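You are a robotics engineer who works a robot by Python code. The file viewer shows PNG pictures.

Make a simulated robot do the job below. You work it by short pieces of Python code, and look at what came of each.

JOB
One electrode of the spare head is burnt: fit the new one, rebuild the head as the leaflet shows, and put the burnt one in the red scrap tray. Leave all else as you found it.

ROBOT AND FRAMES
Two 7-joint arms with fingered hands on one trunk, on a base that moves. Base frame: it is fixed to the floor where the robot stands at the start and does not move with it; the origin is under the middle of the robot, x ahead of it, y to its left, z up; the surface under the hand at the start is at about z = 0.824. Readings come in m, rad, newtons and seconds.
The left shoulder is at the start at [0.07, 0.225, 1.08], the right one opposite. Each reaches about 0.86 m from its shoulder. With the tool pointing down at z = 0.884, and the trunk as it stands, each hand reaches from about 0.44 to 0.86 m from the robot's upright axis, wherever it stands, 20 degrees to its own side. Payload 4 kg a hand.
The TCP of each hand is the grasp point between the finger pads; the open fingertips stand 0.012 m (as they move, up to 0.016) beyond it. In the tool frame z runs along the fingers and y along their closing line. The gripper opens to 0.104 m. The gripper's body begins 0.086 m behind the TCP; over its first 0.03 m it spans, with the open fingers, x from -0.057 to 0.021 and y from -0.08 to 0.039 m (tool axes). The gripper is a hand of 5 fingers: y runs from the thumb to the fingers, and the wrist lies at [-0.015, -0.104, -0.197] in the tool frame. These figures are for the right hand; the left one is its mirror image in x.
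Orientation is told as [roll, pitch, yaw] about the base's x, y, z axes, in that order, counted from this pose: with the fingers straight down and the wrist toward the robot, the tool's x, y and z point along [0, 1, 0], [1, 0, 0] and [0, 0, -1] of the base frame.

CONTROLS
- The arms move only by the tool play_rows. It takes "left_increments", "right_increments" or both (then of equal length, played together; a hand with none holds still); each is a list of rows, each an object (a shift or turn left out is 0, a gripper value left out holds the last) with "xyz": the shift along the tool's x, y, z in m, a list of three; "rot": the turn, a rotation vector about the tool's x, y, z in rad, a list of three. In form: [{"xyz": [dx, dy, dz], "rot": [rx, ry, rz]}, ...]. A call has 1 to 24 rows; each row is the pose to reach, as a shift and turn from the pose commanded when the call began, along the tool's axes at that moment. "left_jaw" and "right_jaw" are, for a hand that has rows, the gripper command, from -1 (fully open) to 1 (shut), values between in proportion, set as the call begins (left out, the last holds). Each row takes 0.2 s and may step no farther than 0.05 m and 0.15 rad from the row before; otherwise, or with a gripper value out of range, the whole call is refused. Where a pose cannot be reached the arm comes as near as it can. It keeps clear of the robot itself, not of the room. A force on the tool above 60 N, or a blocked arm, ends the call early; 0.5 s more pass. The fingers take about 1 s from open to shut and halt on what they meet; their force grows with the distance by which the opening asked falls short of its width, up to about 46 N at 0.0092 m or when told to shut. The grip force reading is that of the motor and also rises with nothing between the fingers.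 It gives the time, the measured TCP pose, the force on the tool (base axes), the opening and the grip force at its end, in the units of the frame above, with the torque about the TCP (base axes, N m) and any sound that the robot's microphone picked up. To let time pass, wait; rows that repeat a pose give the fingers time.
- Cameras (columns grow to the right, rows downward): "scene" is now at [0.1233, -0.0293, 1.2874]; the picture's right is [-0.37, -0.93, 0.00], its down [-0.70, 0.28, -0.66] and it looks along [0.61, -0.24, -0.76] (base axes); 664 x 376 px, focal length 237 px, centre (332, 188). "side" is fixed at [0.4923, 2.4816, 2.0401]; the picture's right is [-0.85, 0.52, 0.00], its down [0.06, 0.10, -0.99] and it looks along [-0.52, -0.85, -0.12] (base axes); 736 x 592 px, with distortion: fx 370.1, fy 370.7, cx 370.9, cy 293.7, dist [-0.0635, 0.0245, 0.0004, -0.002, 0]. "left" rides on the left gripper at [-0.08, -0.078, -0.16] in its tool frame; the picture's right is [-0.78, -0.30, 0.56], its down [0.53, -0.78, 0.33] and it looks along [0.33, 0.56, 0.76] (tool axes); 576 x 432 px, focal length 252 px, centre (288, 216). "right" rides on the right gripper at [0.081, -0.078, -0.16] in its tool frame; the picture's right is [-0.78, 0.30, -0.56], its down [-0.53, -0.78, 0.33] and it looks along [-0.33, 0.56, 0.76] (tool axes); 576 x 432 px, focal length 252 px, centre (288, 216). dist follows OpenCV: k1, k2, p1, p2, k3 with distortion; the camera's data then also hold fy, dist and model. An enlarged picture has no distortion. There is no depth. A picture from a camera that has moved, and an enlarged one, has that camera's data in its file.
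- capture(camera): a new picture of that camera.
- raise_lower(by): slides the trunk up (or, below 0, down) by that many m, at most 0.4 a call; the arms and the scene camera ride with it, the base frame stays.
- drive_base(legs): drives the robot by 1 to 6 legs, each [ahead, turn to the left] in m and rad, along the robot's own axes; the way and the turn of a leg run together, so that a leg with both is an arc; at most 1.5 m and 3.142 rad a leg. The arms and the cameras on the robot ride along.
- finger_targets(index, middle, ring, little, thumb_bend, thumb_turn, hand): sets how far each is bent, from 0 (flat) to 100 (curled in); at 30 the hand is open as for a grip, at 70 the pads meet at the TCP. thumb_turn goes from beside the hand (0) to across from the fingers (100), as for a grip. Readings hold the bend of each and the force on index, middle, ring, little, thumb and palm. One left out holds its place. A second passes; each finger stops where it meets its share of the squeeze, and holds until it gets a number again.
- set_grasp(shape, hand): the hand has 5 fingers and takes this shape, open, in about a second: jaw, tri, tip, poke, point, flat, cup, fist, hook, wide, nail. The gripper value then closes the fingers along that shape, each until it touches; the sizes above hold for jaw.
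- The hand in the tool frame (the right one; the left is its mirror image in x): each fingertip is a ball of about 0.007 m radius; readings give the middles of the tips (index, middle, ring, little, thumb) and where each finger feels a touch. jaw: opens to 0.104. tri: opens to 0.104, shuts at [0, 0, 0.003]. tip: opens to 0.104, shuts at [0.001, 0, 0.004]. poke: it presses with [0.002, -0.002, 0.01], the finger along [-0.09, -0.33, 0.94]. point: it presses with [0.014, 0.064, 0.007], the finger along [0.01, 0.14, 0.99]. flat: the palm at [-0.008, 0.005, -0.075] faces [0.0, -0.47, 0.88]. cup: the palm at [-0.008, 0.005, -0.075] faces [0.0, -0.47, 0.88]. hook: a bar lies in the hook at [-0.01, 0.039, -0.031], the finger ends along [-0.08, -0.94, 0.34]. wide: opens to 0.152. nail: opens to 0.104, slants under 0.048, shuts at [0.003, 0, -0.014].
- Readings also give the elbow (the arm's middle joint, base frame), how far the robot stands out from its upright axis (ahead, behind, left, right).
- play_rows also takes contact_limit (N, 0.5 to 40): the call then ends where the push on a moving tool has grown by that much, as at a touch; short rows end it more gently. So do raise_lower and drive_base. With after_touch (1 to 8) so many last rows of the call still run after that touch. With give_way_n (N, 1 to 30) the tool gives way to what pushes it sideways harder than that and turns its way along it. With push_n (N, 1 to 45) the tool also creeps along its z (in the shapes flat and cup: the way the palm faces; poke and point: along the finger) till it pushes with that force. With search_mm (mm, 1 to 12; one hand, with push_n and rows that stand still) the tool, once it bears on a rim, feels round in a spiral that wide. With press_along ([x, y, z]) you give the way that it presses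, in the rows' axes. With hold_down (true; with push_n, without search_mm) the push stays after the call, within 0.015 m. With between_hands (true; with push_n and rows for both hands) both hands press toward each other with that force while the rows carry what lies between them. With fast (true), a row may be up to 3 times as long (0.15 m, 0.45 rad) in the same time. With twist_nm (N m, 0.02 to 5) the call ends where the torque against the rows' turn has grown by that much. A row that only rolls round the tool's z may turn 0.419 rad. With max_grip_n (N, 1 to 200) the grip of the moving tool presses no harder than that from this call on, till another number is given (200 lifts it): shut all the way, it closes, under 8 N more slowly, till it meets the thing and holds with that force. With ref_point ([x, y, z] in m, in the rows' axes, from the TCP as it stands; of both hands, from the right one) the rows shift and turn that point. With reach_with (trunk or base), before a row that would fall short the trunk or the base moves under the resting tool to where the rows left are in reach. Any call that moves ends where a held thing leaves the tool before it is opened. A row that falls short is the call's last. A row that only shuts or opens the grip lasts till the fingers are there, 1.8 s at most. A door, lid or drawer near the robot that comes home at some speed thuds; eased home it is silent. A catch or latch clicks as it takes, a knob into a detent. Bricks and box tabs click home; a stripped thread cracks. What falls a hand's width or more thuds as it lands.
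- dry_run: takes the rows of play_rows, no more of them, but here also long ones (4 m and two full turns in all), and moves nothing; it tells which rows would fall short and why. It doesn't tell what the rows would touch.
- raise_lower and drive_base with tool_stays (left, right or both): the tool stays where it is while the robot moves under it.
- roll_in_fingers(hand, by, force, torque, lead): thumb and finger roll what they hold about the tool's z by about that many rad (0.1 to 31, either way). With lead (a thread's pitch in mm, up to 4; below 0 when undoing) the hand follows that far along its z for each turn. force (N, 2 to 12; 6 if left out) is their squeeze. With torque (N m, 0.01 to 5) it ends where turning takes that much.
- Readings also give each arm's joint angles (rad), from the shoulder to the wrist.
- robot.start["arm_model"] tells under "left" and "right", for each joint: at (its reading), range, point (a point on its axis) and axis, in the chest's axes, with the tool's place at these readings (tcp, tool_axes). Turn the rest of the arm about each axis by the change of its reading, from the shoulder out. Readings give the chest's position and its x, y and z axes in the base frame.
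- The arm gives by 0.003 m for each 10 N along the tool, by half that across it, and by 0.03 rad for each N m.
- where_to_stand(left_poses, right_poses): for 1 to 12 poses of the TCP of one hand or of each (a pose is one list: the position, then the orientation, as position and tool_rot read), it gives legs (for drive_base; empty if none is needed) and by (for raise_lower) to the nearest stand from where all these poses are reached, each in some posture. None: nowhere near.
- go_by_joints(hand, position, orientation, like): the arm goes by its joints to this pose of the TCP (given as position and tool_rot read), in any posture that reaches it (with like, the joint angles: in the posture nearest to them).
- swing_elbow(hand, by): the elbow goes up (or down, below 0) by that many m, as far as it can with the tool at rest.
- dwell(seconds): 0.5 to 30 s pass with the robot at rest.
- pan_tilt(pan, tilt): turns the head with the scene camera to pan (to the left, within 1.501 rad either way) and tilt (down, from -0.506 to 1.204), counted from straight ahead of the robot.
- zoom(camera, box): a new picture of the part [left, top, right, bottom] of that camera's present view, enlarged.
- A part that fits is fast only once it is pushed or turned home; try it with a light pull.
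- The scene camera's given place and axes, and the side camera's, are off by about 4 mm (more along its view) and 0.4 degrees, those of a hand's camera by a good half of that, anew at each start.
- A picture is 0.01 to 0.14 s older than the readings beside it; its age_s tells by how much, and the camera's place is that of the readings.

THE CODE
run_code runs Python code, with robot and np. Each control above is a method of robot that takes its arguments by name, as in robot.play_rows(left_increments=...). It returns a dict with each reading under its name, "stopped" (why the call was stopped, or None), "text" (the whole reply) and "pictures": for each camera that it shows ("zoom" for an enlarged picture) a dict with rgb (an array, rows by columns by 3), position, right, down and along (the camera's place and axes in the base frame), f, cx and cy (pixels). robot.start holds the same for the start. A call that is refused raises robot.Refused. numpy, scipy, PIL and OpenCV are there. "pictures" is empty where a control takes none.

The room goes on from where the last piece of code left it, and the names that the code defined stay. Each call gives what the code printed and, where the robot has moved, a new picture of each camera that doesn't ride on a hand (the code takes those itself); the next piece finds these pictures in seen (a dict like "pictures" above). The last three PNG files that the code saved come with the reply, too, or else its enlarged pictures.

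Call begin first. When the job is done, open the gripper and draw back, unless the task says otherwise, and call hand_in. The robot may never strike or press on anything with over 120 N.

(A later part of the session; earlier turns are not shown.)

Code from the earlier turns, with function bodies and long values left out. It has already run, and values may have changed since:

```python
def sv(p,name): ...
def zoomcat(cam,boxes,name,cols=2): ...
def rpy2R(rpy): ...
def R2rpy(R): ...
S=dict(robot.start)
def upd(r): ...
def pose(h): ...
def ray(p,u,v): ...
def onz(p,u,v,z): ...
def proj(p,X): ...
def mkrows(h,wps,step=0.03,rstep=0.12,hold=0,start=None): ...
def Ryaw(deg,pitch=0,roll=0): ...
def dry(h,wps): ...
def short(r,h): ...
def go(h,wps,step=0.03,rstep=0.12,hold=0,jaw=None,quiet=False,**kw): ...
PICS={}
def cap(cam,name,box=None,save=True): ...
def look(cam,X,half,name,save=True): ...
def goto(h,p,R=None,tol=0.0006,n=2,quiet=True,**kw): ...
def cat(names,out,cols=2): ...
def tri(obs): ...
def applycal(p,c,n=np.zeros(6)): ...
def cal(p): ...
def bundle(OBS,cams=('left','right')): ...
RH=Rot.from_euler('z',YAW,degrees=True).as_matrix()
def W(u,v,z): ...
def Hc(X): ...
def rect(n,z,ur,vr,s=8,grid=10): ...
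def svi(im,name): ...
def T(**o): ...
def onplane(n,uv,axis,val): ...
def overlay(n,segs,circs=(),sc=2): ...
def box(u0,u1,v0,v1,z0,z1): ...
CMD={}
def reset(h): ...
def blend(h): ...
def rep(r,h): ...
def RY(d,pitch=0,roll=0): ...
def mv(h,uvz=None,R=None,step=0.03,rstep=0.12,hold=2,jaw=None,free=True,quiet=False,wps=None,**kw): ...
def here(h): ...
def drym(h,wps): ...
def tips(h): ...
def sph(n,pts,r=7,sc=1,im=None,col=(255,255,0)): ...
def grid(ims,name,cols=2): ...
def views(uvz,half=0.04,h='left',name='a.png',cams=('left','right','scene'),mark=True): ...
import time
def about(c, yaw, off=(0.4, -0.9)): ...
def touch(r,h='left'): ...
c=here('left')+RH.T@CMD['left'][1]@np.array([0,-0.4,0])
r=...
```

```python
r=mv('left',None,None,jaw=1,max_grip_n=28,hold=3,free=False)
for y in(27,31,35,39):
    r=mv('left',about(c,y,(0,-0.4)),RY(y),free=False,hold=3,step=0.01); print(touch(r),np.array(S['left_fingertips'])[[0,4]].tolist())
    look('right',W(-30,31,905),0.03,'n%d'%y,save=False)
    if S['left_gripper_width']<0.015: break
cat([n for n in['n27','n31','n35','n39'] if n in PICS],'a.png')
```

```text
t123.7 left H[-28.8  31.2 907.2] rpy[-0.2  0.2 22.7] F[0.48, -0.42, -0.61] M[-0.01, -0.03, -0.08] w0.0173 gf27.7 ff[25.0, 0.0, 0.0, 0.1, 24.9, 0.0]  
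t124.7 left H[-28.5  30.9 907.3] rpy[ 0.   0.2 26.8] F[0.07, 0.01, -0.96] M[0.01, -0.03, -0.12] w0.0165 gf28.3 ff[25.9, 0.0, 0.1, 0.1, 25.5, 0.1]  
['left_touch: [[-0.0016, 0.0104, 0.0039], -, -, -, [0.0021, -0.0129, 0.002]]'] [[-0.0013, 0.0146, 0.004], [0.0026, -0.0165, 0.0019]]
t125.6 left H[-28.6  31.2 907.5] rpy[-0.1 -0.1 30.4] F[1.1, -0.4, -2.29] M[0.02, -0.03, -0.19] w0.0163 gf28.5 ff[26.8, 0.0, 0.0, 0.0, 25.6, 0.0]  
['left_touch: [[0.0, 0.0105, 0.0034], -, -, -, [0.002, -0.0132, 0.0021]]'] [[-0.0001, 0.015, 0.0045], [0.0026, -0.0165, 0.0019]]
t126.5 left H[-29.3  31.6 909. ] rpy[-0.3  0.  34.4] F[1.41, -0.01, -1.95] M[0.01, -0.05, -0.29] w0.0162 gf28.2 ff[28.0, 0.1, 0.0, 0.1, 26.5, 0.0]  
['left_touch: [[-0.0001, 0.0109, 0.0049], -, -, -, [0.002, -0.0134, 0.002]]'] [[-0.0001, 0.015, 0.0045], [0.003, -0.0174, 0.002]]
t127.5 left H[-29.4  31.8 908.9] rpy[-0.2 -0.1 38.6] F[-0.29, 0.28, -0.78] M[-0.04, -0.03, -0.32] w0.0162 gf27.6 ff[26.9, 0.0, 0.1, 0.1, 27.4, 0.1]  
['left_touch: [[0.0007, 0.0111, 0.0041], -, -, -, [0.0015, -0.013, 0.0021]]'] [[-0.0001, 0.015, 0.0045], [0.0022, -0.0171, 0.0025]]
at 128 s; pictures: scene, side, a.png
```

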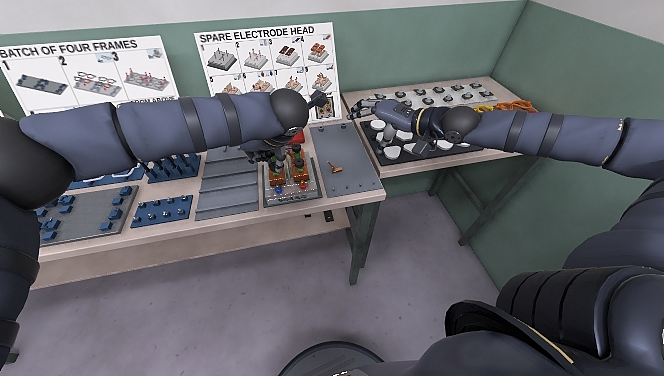

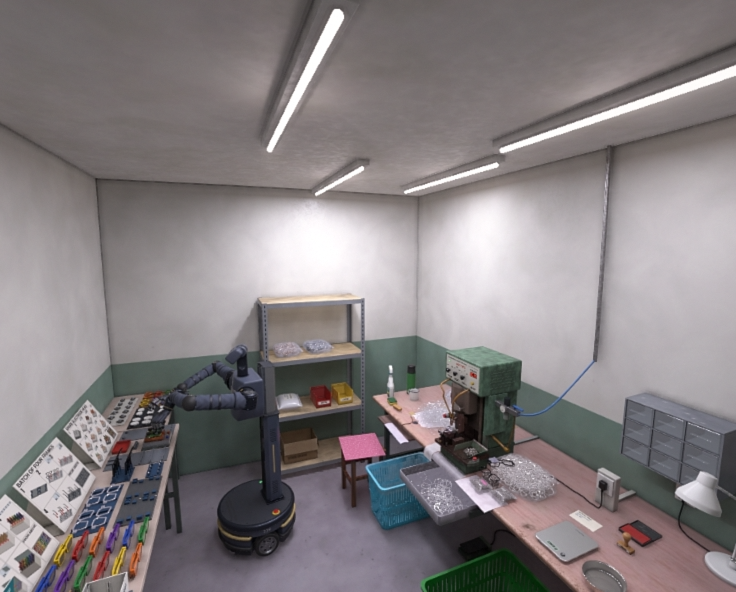

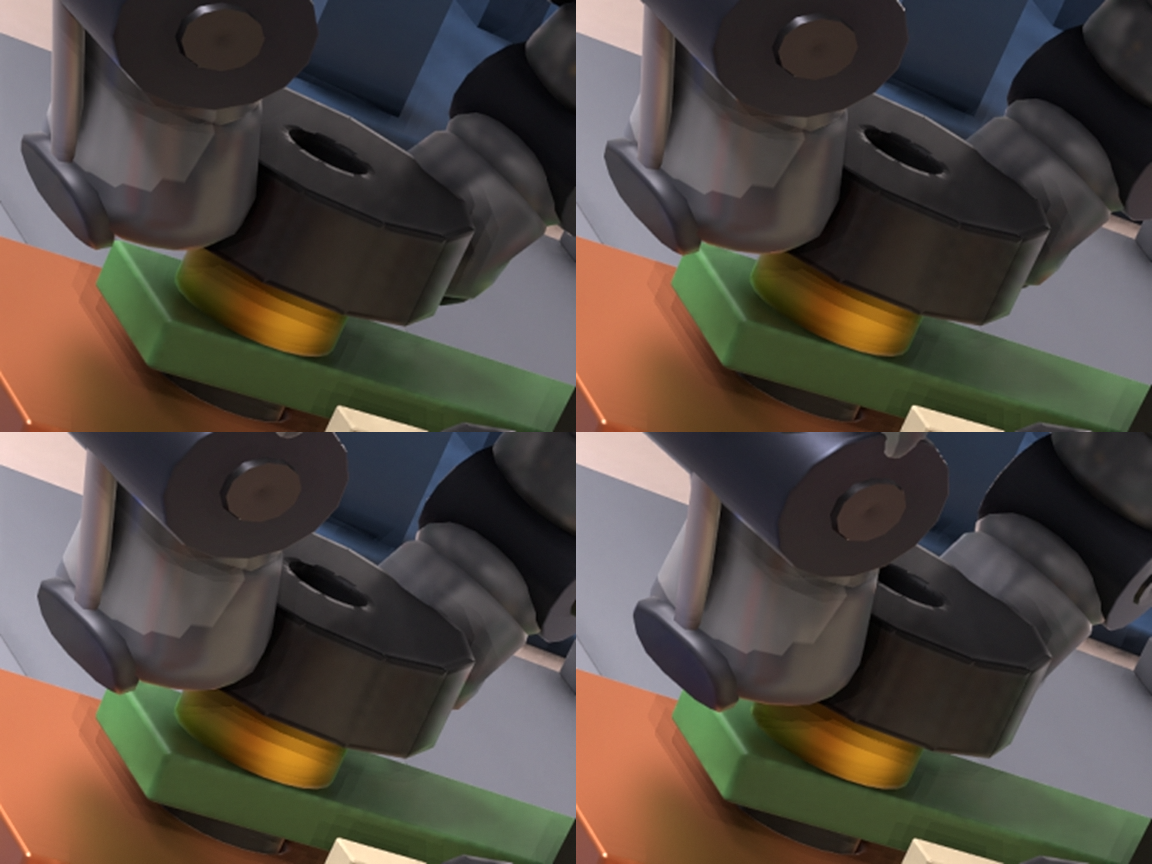

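```python
for y in(43,48,54,62):
    r=mv('left',about(c,y,(0,-0.4)),RY(y),free=False,hold=3,step=0.01); print(touch(r),np.array(S['left_fingertips'])[[0,4]].tolist())
    look('left',W(-30,31,905),0.03,'n%d'%y,save=False)
    if S['left_gripper_width']<0.012 or abs(S['left_moment'][2])>0.7: break
cat([n for n in['n43','n48','n54','n62'] if n in PICS],'a.png')
```

```text
t128.4 left H[-29.6  31.9 909. ] rpy[-0.3 -0.1 42.4] F[-1.15, 1.22, -0.31] M[0.0, 0.0, -0.21] w0.0159 gf27.7 ff[26.0, 0.0, 0.0, 0.1, 26.6, 0.0]  
['left_touch: [[-0.0001, 0.0109, 0.0042], -, -, -, [-0.0002, -0.0132, 0.0018]]'] [[-0.0001, 0.015, 0.0045], [0.0012, -0.017, 0.0015]]
t129.5 left H[-29.8  31.  908.2] rpy[ 0.1  0.2 47.6] F[-2.61, 1.62, 0.11] M[0.02, -0.02, -0.23] w0.0161 gf28.2 ff[25.0, 0.1, 0.0, 0.0, 26.2, 0.1]  
['left_touch: [[0.0005, 0.011, 0.0044], -, -, -, [-0.0034, -0.0136, 0.0033]]'] [[-0.0001, 0.015, 0.0045], [-0.0032, -0.0167, 0.0032]]
t130.4 left H[-29.9  30.7 908.1] rpy[ 0.1 -0.1 53.4] F[-1.97, 0.86, -0.04] M[-0.03, -0.05, -0.21] w0.016 gf27.8 ff[25.5, 0.0, 0.1, 0.1, 26.0, 0.0]  
['left_touch: [[-0.0004, 0.0122, 0.0045], -, -, -, [-0.0021, -0.0128, 0.0028]]'] [[-0.0001, 0.015, 0.0045], [-0.0032, -0.0167, 0.0032]]
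t131.5 left H[-29.4  31.5 908.4] rpy[ 0.1  0.1 61.6] F[-1.48, 0.95, 0.17] M[0.01, -0.01, -0.2] w0.016 gf27.9 ff[26.4, 0.1, 0.1, 0.0, 26.9, 0.0]  
['left_touch: [[-0.0002, 0.0125, 0.0036], -, -, -, [-0.0014, -0.0121, 0.0031]]'] [[-0.0007, 0.0139, 0.0039], [-0.0016, -0.0163, 0.0025]]
at 132 s; pictures: scene, side, a.png
```

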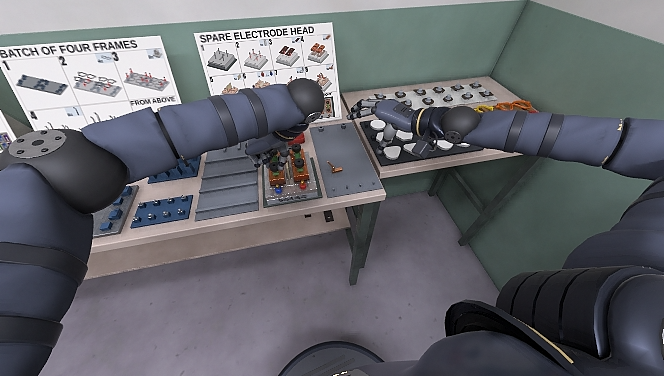

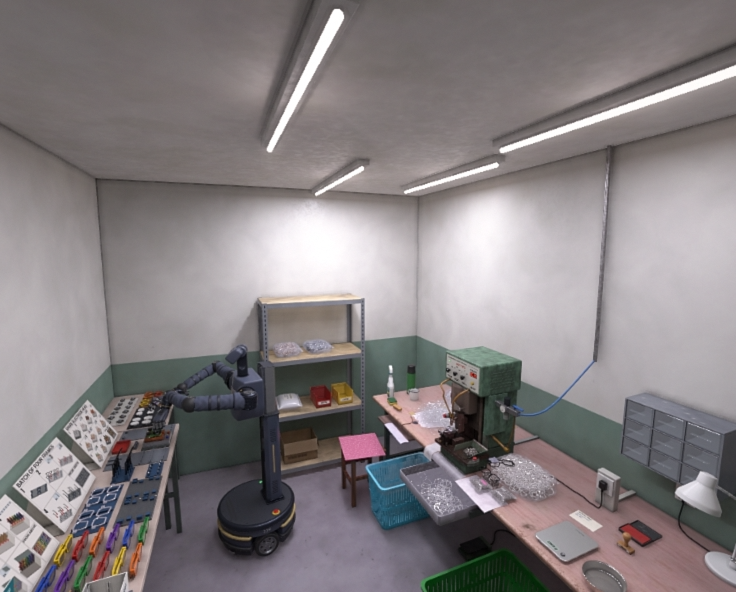

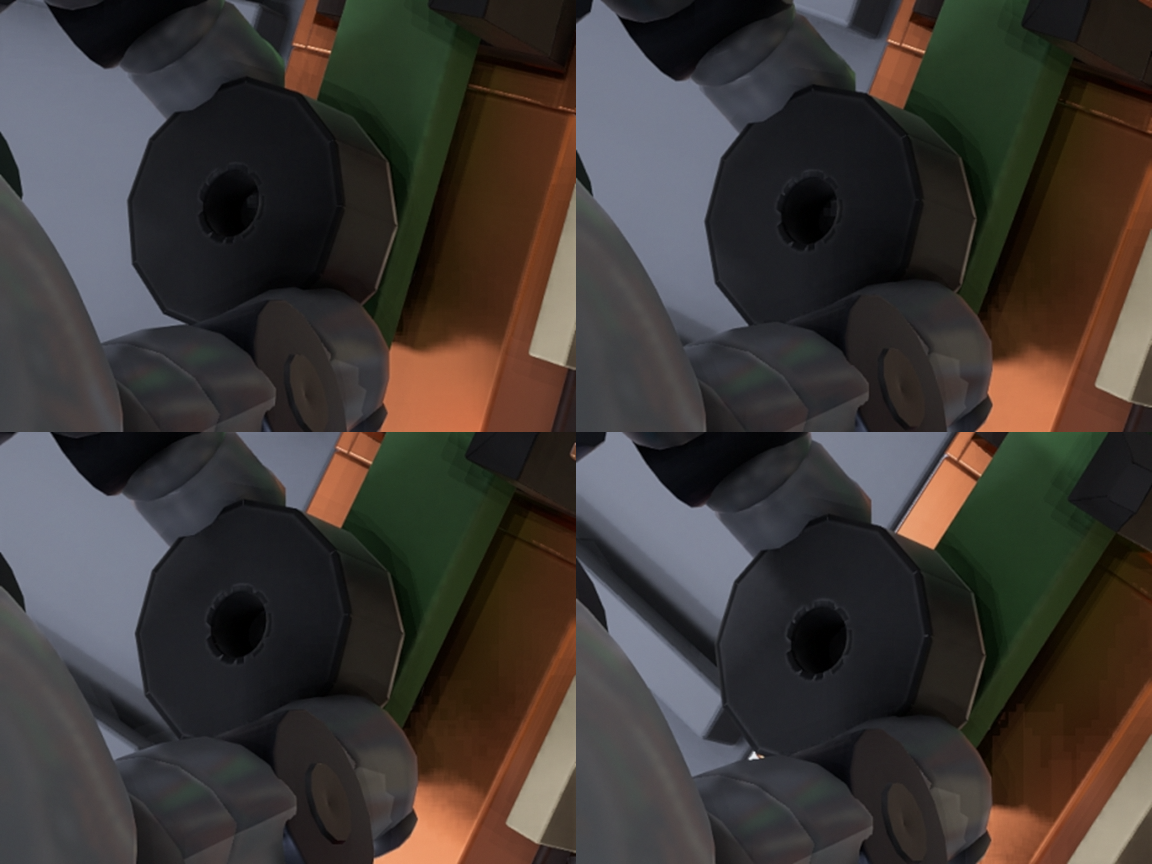

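```python
OFF=(0,-0.4)
def opn(h='left',jaw=0.3,**kw): return mv(h,None,None,jaw=jaw,hold=2,free=False,quiet=True,**kw)
def turn(c,y0,y1,dz=0,n=None,h='left',free=False,hold=2,**kw):
    n=n or max(1,int(np.ceil(abs(y1-y0)/7.5)))
    wps=[(about((c[0],c[1],c[2]+dz*k/n),y0+(y1-y0)*k/n,OFF),RY(y0+(y1-y0)*k/n)) for k in range(1,n+1)]
    return mv(h,wps=wps,rstep=0.149,hold=hold,free=free,quiet=True,**kw)
c=np.array([-29.8,31.1,908.4]); ycur=62
names=[]
for i in range(4):
    opn(); turn(c,ycur,8,free=True)
    look('right',W(-30,31,905),0.03,'s%d'%i,save=False); names.append('s%d'%i)
    r=mv('left',None,None,jaw=1,max_grip_n=30,hold=3,free=False,quiet=True); print('grip',S['left_gripper_width'],S['left_mean force'],touch(r))
    r=turn(c,8,38); rep(r,'left')
    r=turn(c,38,68); rep(r,'left'); ycur=68
    if r['stopped'] or S['left_gripper_width']<0.012: break
cat(names,'a.png')
```

```text
grip 0.0151 [0.24, 0.31, 0.05] ['left_touch: [[-0.0014, 0.0124, 0.0048], -, -, -, [-0.0002, -0.0125, 0.0032]]']
t138.9 left H[-27.1  29.5 908.9] rpy[-0.3  0.1 37.4] F[4.47, -3.44, 0.41] M[-0.03, -0.12, -0.21] w0.0142 gf29.9 ff[33.4, 0.0, 0.1, 0.1, 29.5, 0.0]  
t140.2 left H[-31.1  32.6 908. ] rpy[ 0.2  0.2 68. ] F[-3.17, 2.26, 1.7] M[0.06, -0.02, -0.05] w0.0142 gf29.6 ff[27.0, 0.0, 0.0, 0.1, 26.4, 0.0]  
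grip 0.0175 [0.29, -0.38, -0.08] ['left_touch: [[0.0013, 0.0126, 0.0033], -, -, -, [-0.0008, -0.0131, 0.0013]]']
t148.9 left H[-29.3  31.5 907.9] rpy[-0.3 -0.1 37.7] F[0.96, -0.49, -0.19] M[0.06, 0.0, -0.02] w0.0175 gf29.9 ff[27.8, 0.1, 0.0, 0.0, 28.0, 0.1]  
t150.2 left H[-29.5  31.4 908.1] rpy[ 0.   0.1 67.9] F[-1.49, -0.7, -0.07] M[-0.01, 0.04, -0.05] w0.0173 gf29.9 ff[26.3, 0.0, 0.0, 0.0, 28.3, 0.1]  
grip 0.0179 [0.61, 0.1, -0.13] ['left_touch: [[-0.0011, 0.0115, 0.0045], -, -, -, [0.0002, -0.0121, 0.0019]]']
t157.9 left H[-29.6  31.7 908.5] rpy[-0.1 -0.1 38. ] F[-0.49, -1.05, -0.03] M[-0.01, -0.02, -0.02] w0.0174 gf29.4 ff[25.7, 0.1, 0.1, 0.0, 27.2, 0.1]  
t159.2 left H[-29.9  31.5 908.8] rpy[-0.1  0.  68.1] F[-0.38, -0.46, -0.1] M[0.04, 0.01, -0.03] w0.0175 gf29.7 ff[26.7, 0.1, 0.0, 0.0, 27.5, 0.0]  
grip 0.0172 [0.36, 0.31, 0.15] ['left_touch: [[-0.0016, 0.0125, 0.0043], -, -, -, [0.0025, -0.0136, 0.0021]]']
t167.5 left H[-29.9  32.9 907.1] rpy[ 0.1 -0.2 37.8] F[0.92, 2.08, 0.18] M[0.0, -0.02, 0.02] w0.0152 gf19.5 ff[17.3, 0.1, 0.0, 0.0, 16.0, 0.0]  
t169.2 left H[-30.2  32.4 907.1] rpy[-0.2  0.1 67.9] F[-0.51, 2.46, 0.12] M[0.0, -0.07, -0.04] w0.0165 gf14.0 ff[16.5, 0.0, 0.1, 0.1, 15.4, 0.0]
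at 169 s; pictures: scene, side, a.png
```

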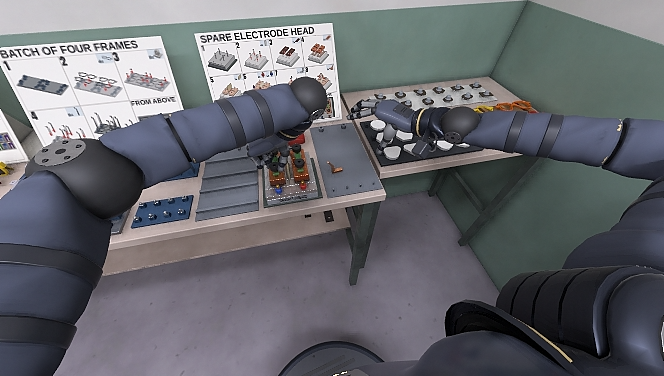

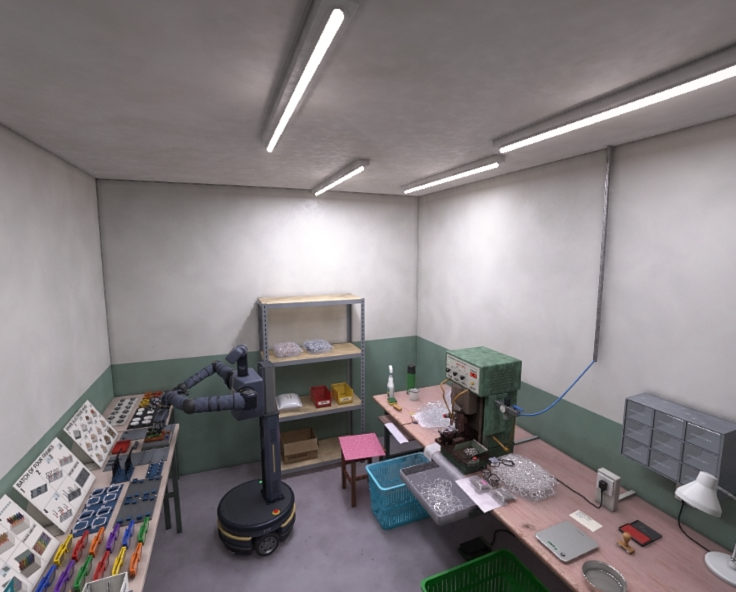

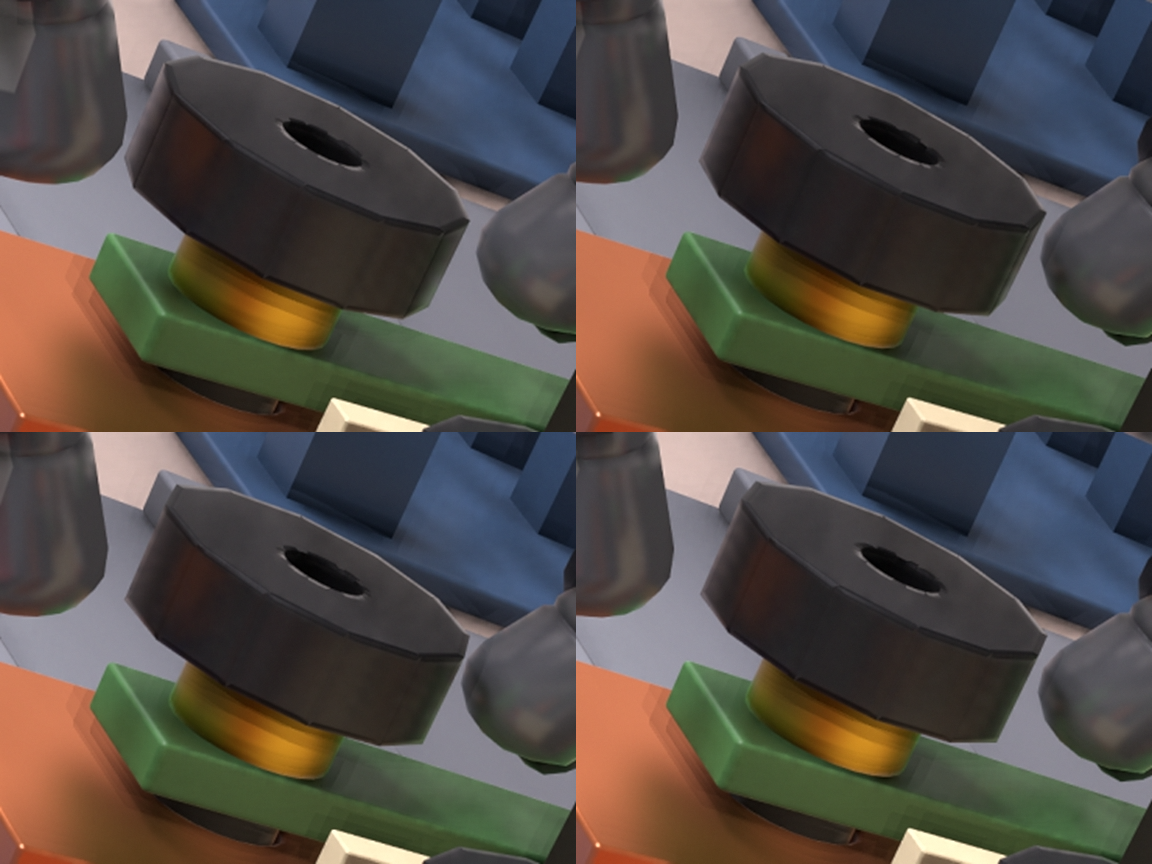

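```python
def undo(c,ya,yb,n,grip=9,h='left',pull=1.5,pitch=1.0):
    global ycur
    for i in range(n):
        opn(h); r=turn(c,ycur,ya,free=True,h=h,hold=1); ycur=ya
        if r['stopped']: return 'stop'
        f0=S[h+'_wrist_force']
        r=mv(h,None,None,jaw=1,max_grip_n=grip,hold=2,free=False,quiet=True); tc=touch(r,h)
        dz=pitch*abs(yb-ya)/360
        r=turn(c,ya,yb,dz=dz,h=h,hold=1); ycur=yb; c[2]+=dz; Mz=S[h+'_moment'][2]
        if r['stopped']: return 'stop'
        r=mv(h,about(c+[0,0,pull],yb,OFF),RY(yb),hold=4,free=False,quiet=True); F=S[h+'_mean force']
        print(i,'z%.2f'%c[2],'w',S[h+'_gripper_width'],'Mz',Mz,'F',F,tc[0][11:] if tc else None,[l for l in r['text'].split('\n') if 'sound' in l.lower()])
        if S[h+'_gripper_width']<0.014: return 'lost'
        if F[2]>-0.7:
            r=mv(h,about(c+[0,0,pull+1.5],yb,OFF),RY(yb),hold=4,free=False,quiet=True); F=S[h+'_mean force']; print('  more',F)
            if F[2]>-0.7: return 'free'
    return 'more'
c=np.array([-29.8,31.1,909.0]); t0=time.time()
print(undo(c,8,68,8)); print(time.time()-t0)
look('right',W(-30,31,905),0.03,'s4',save=False);look('left',W(-30,31,905),0.03,'s5',save=False); cat(['s3','s4','s5'],'a.png')
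```

```text
0 z909.17 w 0.0197 Mz -0.01 F [-0.18, 0.82, -1.22]  [[-0.0016, 0.0131, 0.0039], -, -, -, [0.0003, -0.013, 0.0033]] []
1 z909.33 w 0.0213 Mz -0.02 F [-2.42, 1.94, -0.92]  [[0.0005, 0.0123, 0.0042], -, -, -, [-0.0011, -0.0129, 0.0032]] []
2 z909.50 w 0.0171 Mz 0.02 F [1.34, 1.94, -2.26]  [[0.0002, 0.0118, 0.0045], -, -, -, [-0.0005, -0.0132, 0.0029]] []
3 z909.67 w 0.0208 Mz -0.04 F [0.26, 1.34, -1.92]  [[-0.002, 0.0126, 0.0038], -, -, -, [0.0004, -0.0132, 0.0033]] []
4 z909.83 w 0.0173 Mz -0.02 F [-0.29, 1.32, -1.16]  [[-0.0022, 0.0127, 0.0055], -, -, -, [-0.001, -0.0128, 0.0032]] []
5 z910.00 w 0.0221 Mz -0.03 F [1.31, -0.08, -2.44]  [[0.0015, 0.0123, 0.0042], -, -, -, [-0.0015, -0.0128, 0.0031]] []
6 z910.17 w 0.0185 Mz -0.05 F [0.88, 2.04, -2.88]  [[0.0001, 0.0102, 0.0036], -, -, -, [-0.0008, -0.0128, 0.0026]] []
7 z910.33 w 0.0191 Mz -0.02 F [0.7, 1.52, -1.17]  [[-0.0009, 0.0118, 0.0035], -, -, -, [0.0016, -0.013, 0.0028]] []
more
81.57969307899475
at 240 s; pictures: scene, side, a.png
```

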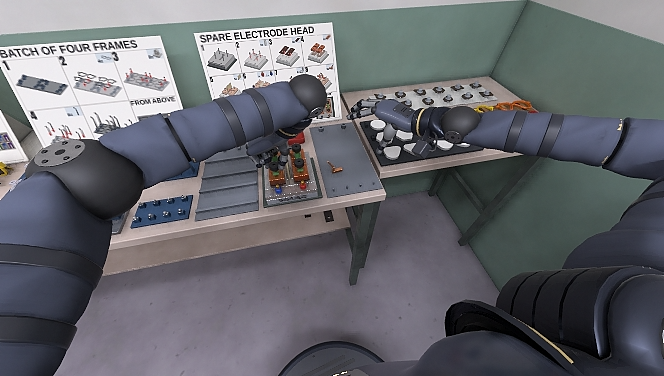

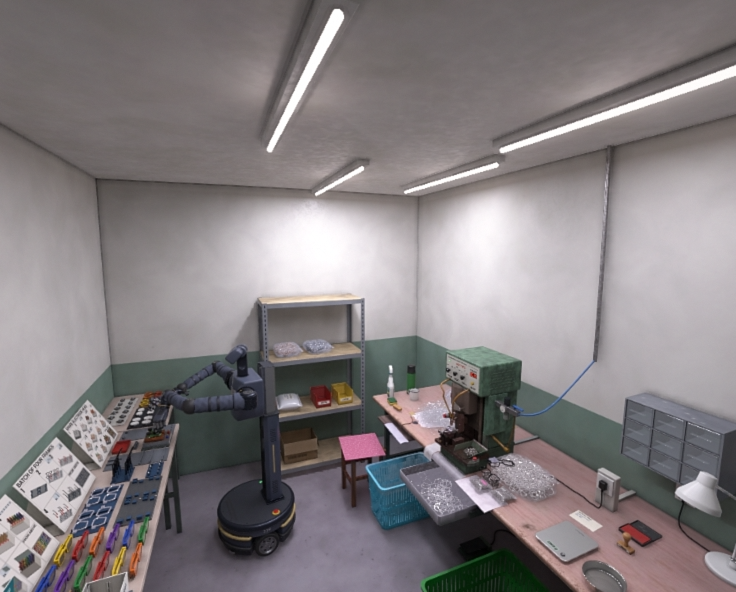

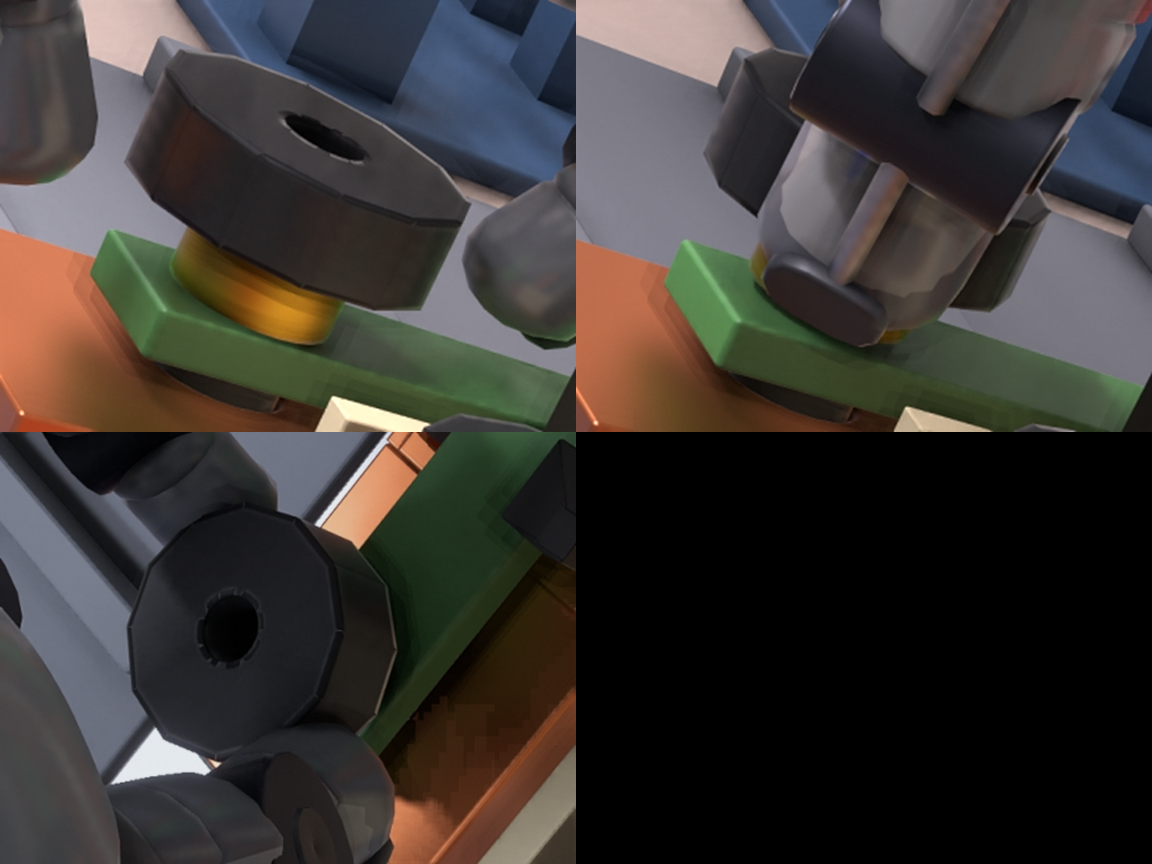

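```python
c[1]+=0.4
res=undo(c,8,68,14); print(res)
look('right',W(-30,31,905),0.03,'s4',save=False);look('left',W(-30,31,905),0.03,'s5',save=False); cat(['s4','s5'],'a.png')
```

```text
0 z910.50 w 0.0236 Mz -0.02 F [-1.26, 0.85, -3.35]  [[0.0002, 0.0133, 0.0038], -, -, -, [0.0, -0.0125, 0.0014]] []
1 z910.67 w 0.0204 Mz -0.06 F [-3.69, 0.28, -1.73]  [[0.0004, 0.0143, 0.0038], -, -, -, [-0.0022, -0.0122, 0.0034]] []
2 z910.83 w 0.0173 Mz -0.01 F [0.5, -0.44, -1.11]  [[0.0001, 0.0119, 0.0034], -, -, -, [-0.0005, -0.0126, 0.003]] []
3 z911.00 w 0.0185 Mz 0.03 F [1.7, -2.07, -1.81]  [[-0.0009, 0.012, 0.0044], -, -, -, [0.0005, -0.0125, 0.0031]] []
4 z911.17 w 0.0203 Mz -0.02 F [-2.64, 0.16, 0.1]  [[-0.0019, 0.0136, 0.0046], -, -, -, [-0.0009, -0.0121, 0.0026]] []
  more [-3.34, -0.37, -1.81]
5 z911.33 w 0.0215 Mz -0.02 F [-1.75, -0.02, -2.32]  [[-0.0021, 0.0125, 0.0035], -, -, -, [0.0004, -0.013, 0.003]] []
6 z911.50 w 0.0188 Mz -0.01 F [-0.32, -2.16, -0.93]  [[0.0015, 0.0131, 0.0045], -, -, -, [-0.0011, -0.0125, 0.0029]] []
7 z911.67 w 0.016 Mz -0.06 F [-2.01, -0.21, -2.96]  [[-0.0002, 0.0128, 0.0038], -, -, -, [-0.0007, -0.0119, 0.003]] []
8 z911.83 w 0.0199 Mz 0.0 F [-0.05, -0.98, -1.99]  [[-0.0012, 0.0131, 0.0042], -, -, -, [0.0004, -0.012, 0.0027]] []
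9 z912.00 w 0.0219 Mz -0.02 F [-1.34, 0.4, -3.26]  [[-0.0021, 0.0131, 0.0034], -, -, -, [-0.0022, -0.0133, 0.0032]] []
10 z912.17 w 0.0214 Mz -0.04 F [-1.95, -2.16, -2.54]  [[-0.0002, 0.0132, 0.0041], -, -, -, [-0.0007, -0.0122, 0.0033]] []
11 z912.33 w 0.0185 Mz 0.01 F [-2.29, -1.5, -1.62]  [[-0.0013, 0.0117, 0.0046], -, -, -, [-0.0006, -0.0125, 0.0028]] []
12 z912.50 w 0.0205 Mz -0.01 F [-1.48, -0.89, -0.45]  [[-0.0012, 0.0127, 0.0042], -, -, -, [0.0012, -0.0125, 0.0034]] []
  more [-1.07, -0.34, -0.68]
free
at 367 s; pictures: scene, side, a.png
```

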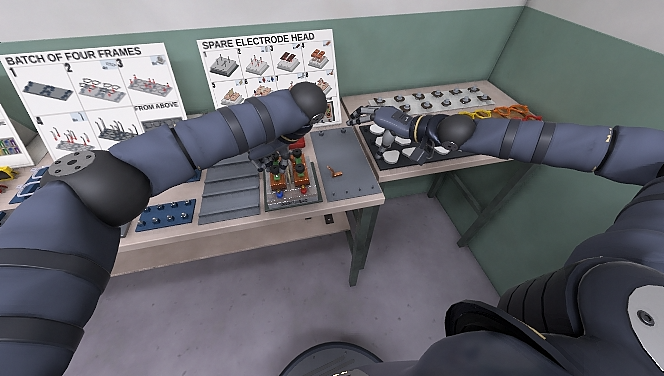

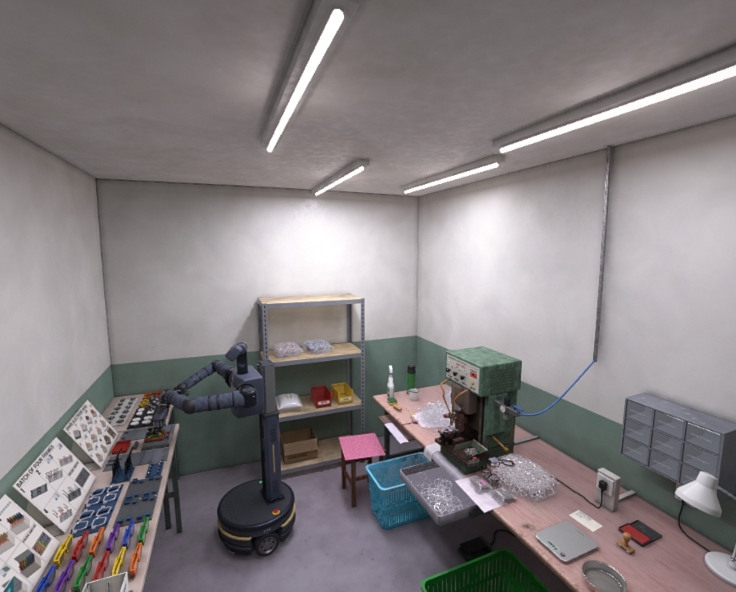

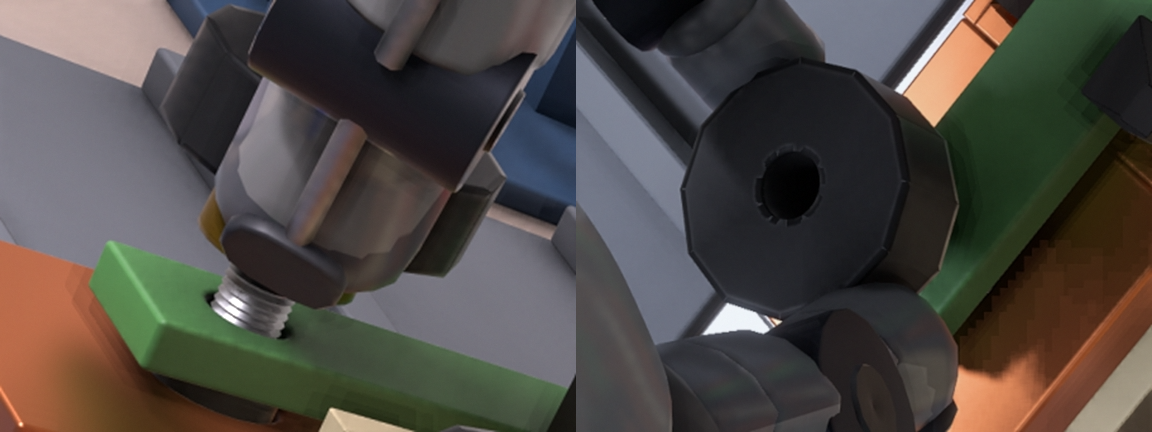

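```python
names=[]
for dz in(5,7,10,14):
    r=mv('left',about(c+[0,0,dz],68,OFF),RY(68),hold=4,free=False); print(touch(r))
    look('right',W(-30,31,905),0.03,'p%d'%dz,save=False); names.append('p%d'%dz)
    if S['left_mean force'][2]<-2: break
cat(names,'a.png'); print(S['trunk travel left (down, up)'])
```

```text
t367.8 left H[-29.1  31.4 917.6] rpy[ 0.   0.2 67.9] F[-1.14, -0.53, 0.0] M[0.0, 0.01, 0.01] w0.0195 gf8.9 ff[7.2, 0.0, 0.1, 0.0, 8.3, 0.0]  
['left_touch: [[-0.0012, 0.0128, 0.0037], -, -, -, [-0.0004, -0.0133, 0.0031]]']
t368.9 left H[-29.4  32.3 920.3] rpy[-0.1  0.2 67.9] F[-0.61, -0.26, -0.32] M[0.02, 0.0, 0.0] w0.0197 gf9.2 ff[7.7, 0.0, 0.0, 0.1, 8.2, 0.1]  
['left_touch: [[-0.0016, 0.0116, 0.0036], -, -, -, [-0.0002, -0.013, 0.0028]]']
t370.0 left H[-29.2  31.3 922.3] rpy[-0.1  0.2 67.9] F[-0.01, 0.07, -0.05] M[-0.02, -0.01, -0.02] w0.0197 gf8.8 ff[8.1, 0.0, 0.1, 0.1, 8.2, 0.0]  
['left_touch: [[-0.0004, 0.0118, 0.0043], -, -, -, [-0.0001, -0.0122, 0.0025]]']
t371.1 left H[-31.2  32.9 925.4] rpy[-0.1  0.2 67.9] F[0.14, 0.0, -0.47] M[-0.01, -0.01, -0.01] w0.0197 gf9.5 ff[8.1, 0.1, 0.1, 0.1, 8.1, 0.1]  
['left_touch: [[-0.0006, 0.0126, 0.0045], -, -, -, [0.0, -0.012, 0.0032]]']
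[-0.625, 0.315]
at 371 s; pictures: scene, side, a.png
```

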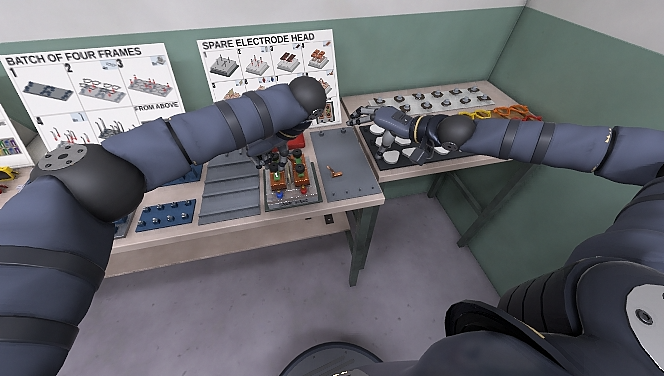

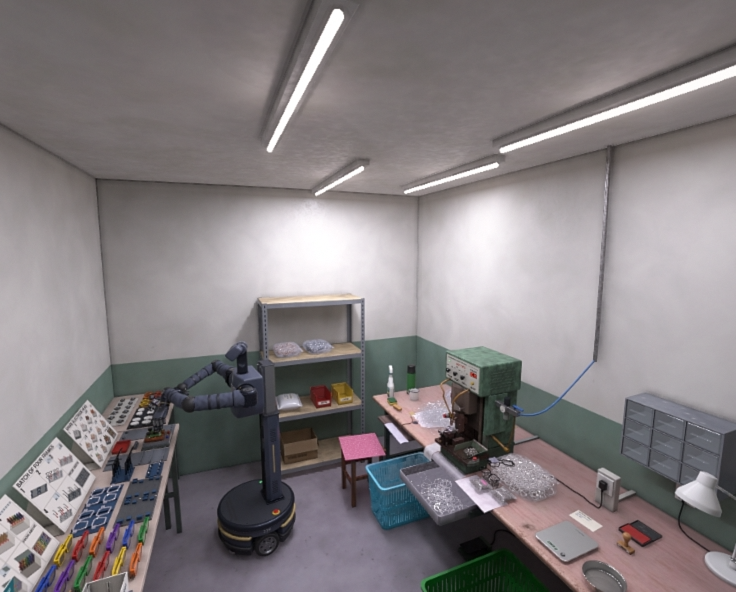

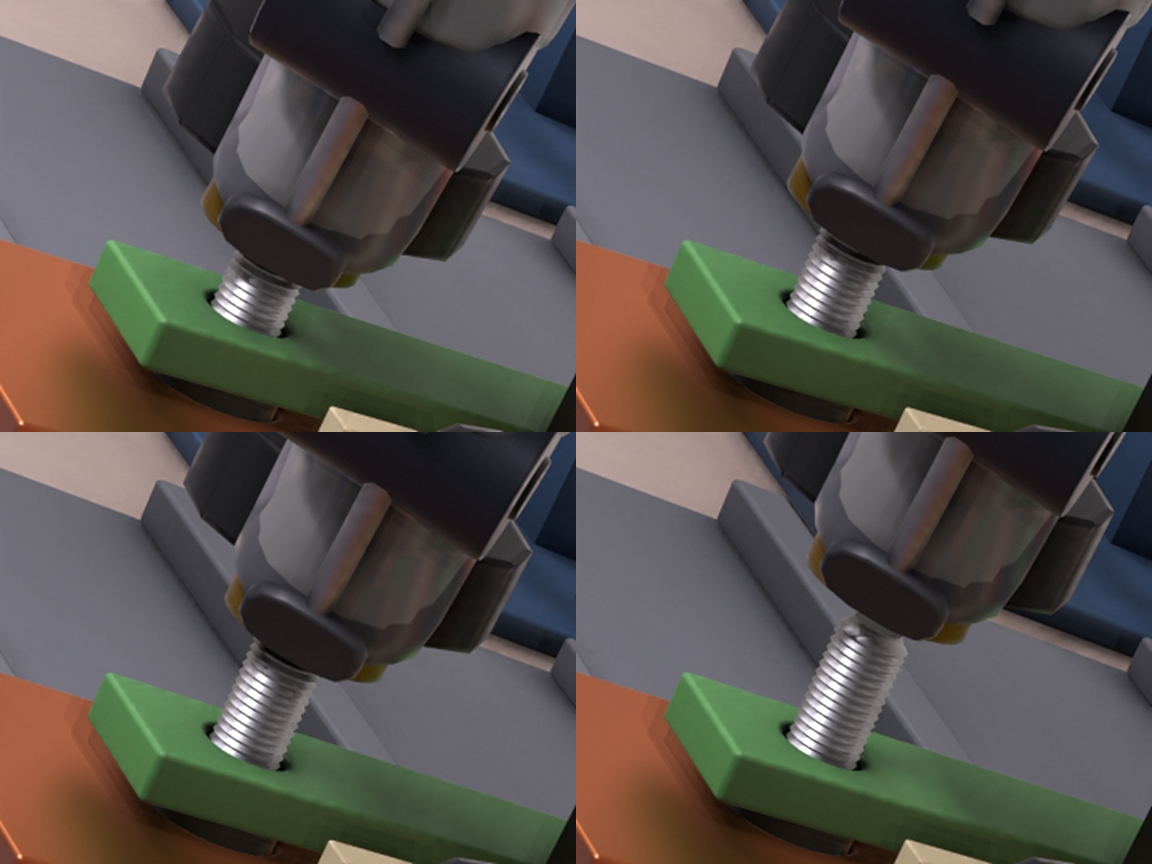

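```python
mv('left',about((c[0],c[1],960),68,OFF),RY(68),step=0.008,free=True)
mv('left',(-30,60,975),RY(0))
look('right',W(-30,60,965),0.035,'a1',save=False); look('left',W(-30,60,968),0.03,'a2',save=False)
look('scene',W(-30,60,965),0.04,'a3',save=False); look('left',W(-30,31,895),0.04,'a4',save=False)
cat(['a1','a2','a3','a4'],'b.png')
svi(np.hstack([rect('rc',823,(-120,260),(-240,260),s=1.6,grid=20),rect('ra',823,(-120,260),(-240,260),s=1.6,grid=20)]),'a.png')
```

```text
t372.7 left H[-30.   30.8 960.8] rpy[-0.1  0.2 67.9] F[-0.08, -0.16, 0.08] M[0.03, 0.0, -0.01] w0.0197 gf8.9 ff[8.1, 0.0, 0.0, 0.1, 8.1, 0.0]  
t375.2 left H[-30.4  60.7 975.5] rpy[ 0.1 -0.1  0.3] F[0.24, -0.23, 0.06] M[0.02, 0.04, -0.01] w0.0197 gf8.9 ff[8.4, 0.0, 0.0, 0.0, 8.4, 0.0]
at 375 s; pictures: scene, side, b.png, a.png
```

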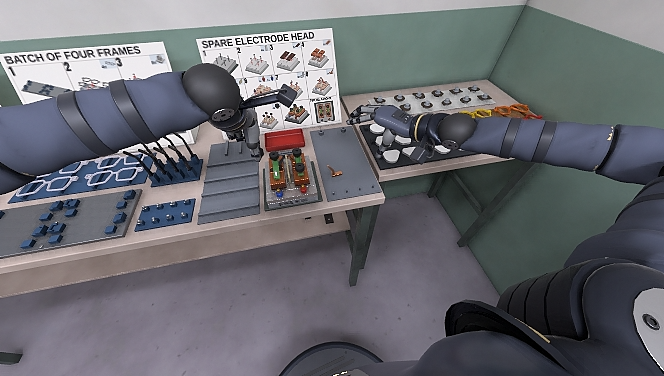

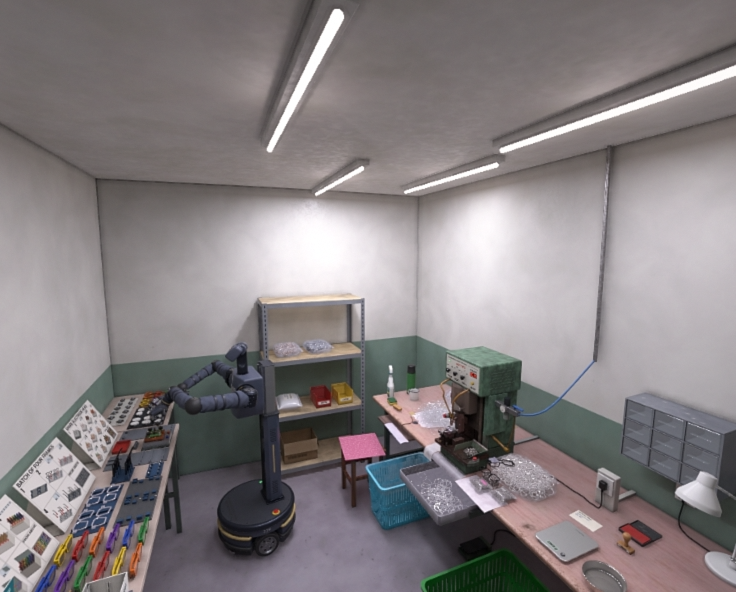

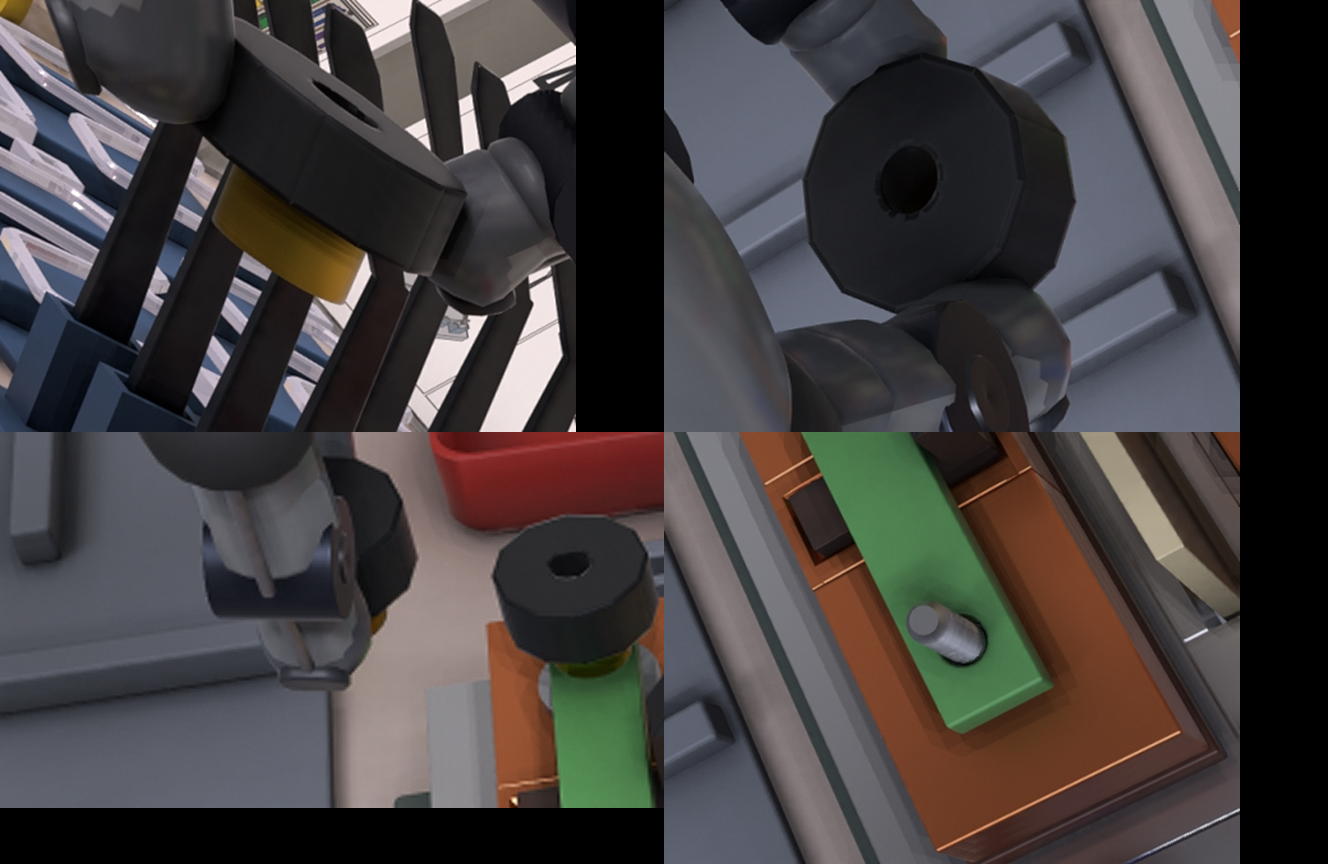

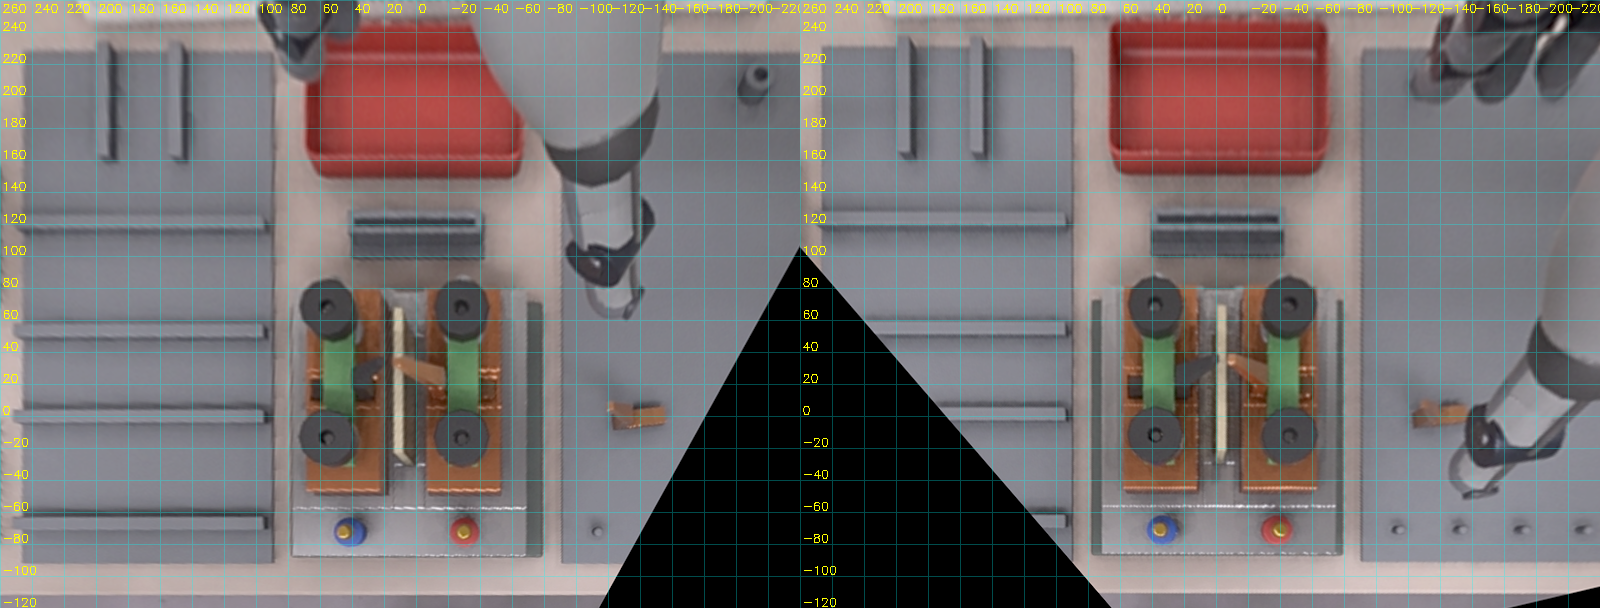

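```python
def nutc(u,v,ztop): return [(u,v,ztop,13),(u,v,ztop-10.7,13),(u,v,ztop-21,6.5),(u,v,ztop,3.3)]
p=Hc(pose('left')[0]); print(p)
ims=[overlay(n,[],nutc(p[0]-0.4,p[1],p[2]+2),1) for n in('a1','a2')]
print(drym('left',[((-34,135,960),RY(-60)),((-34,135,841),None)]))
mv('left',(-34,135,940),RY(-60))
mv('left',(-34,135,856),None,step=0.015)
look('left',W(-34,135,845),0.05,'a3',save=False); look('scene',W(-34,135,845),0.06,'a4',save=False)
grid(ims+[sph('a3',[]),sph('a4',[])],'a.png')
```

```text
[-30.4  60.7 975.5]
every row is in reach
t377.6 left H[-33.2 136.2 940.6] rpy[ -0.2  -0.2 -60.2] F[0.03, 0.09, -0.05] M[-0.01, 0.02, -0.01] w0.0197 gf8.9 ff[8.4, 0.0, 0.0, 0.0, 8.4, 0.0]  
t379.3 left H[-33.5 136.  856.1] rpy[ -0.2  -0.2 -60.2] F[-0.22, -0.05, -0.45] M[-0.01, 0.04, -0.01] w0.0197 gf8.9 ff[8.4, 0.1, 0.0, 0.0, 8.5, 0.0]
at 379 s; pictures: scene, side, a.png
```

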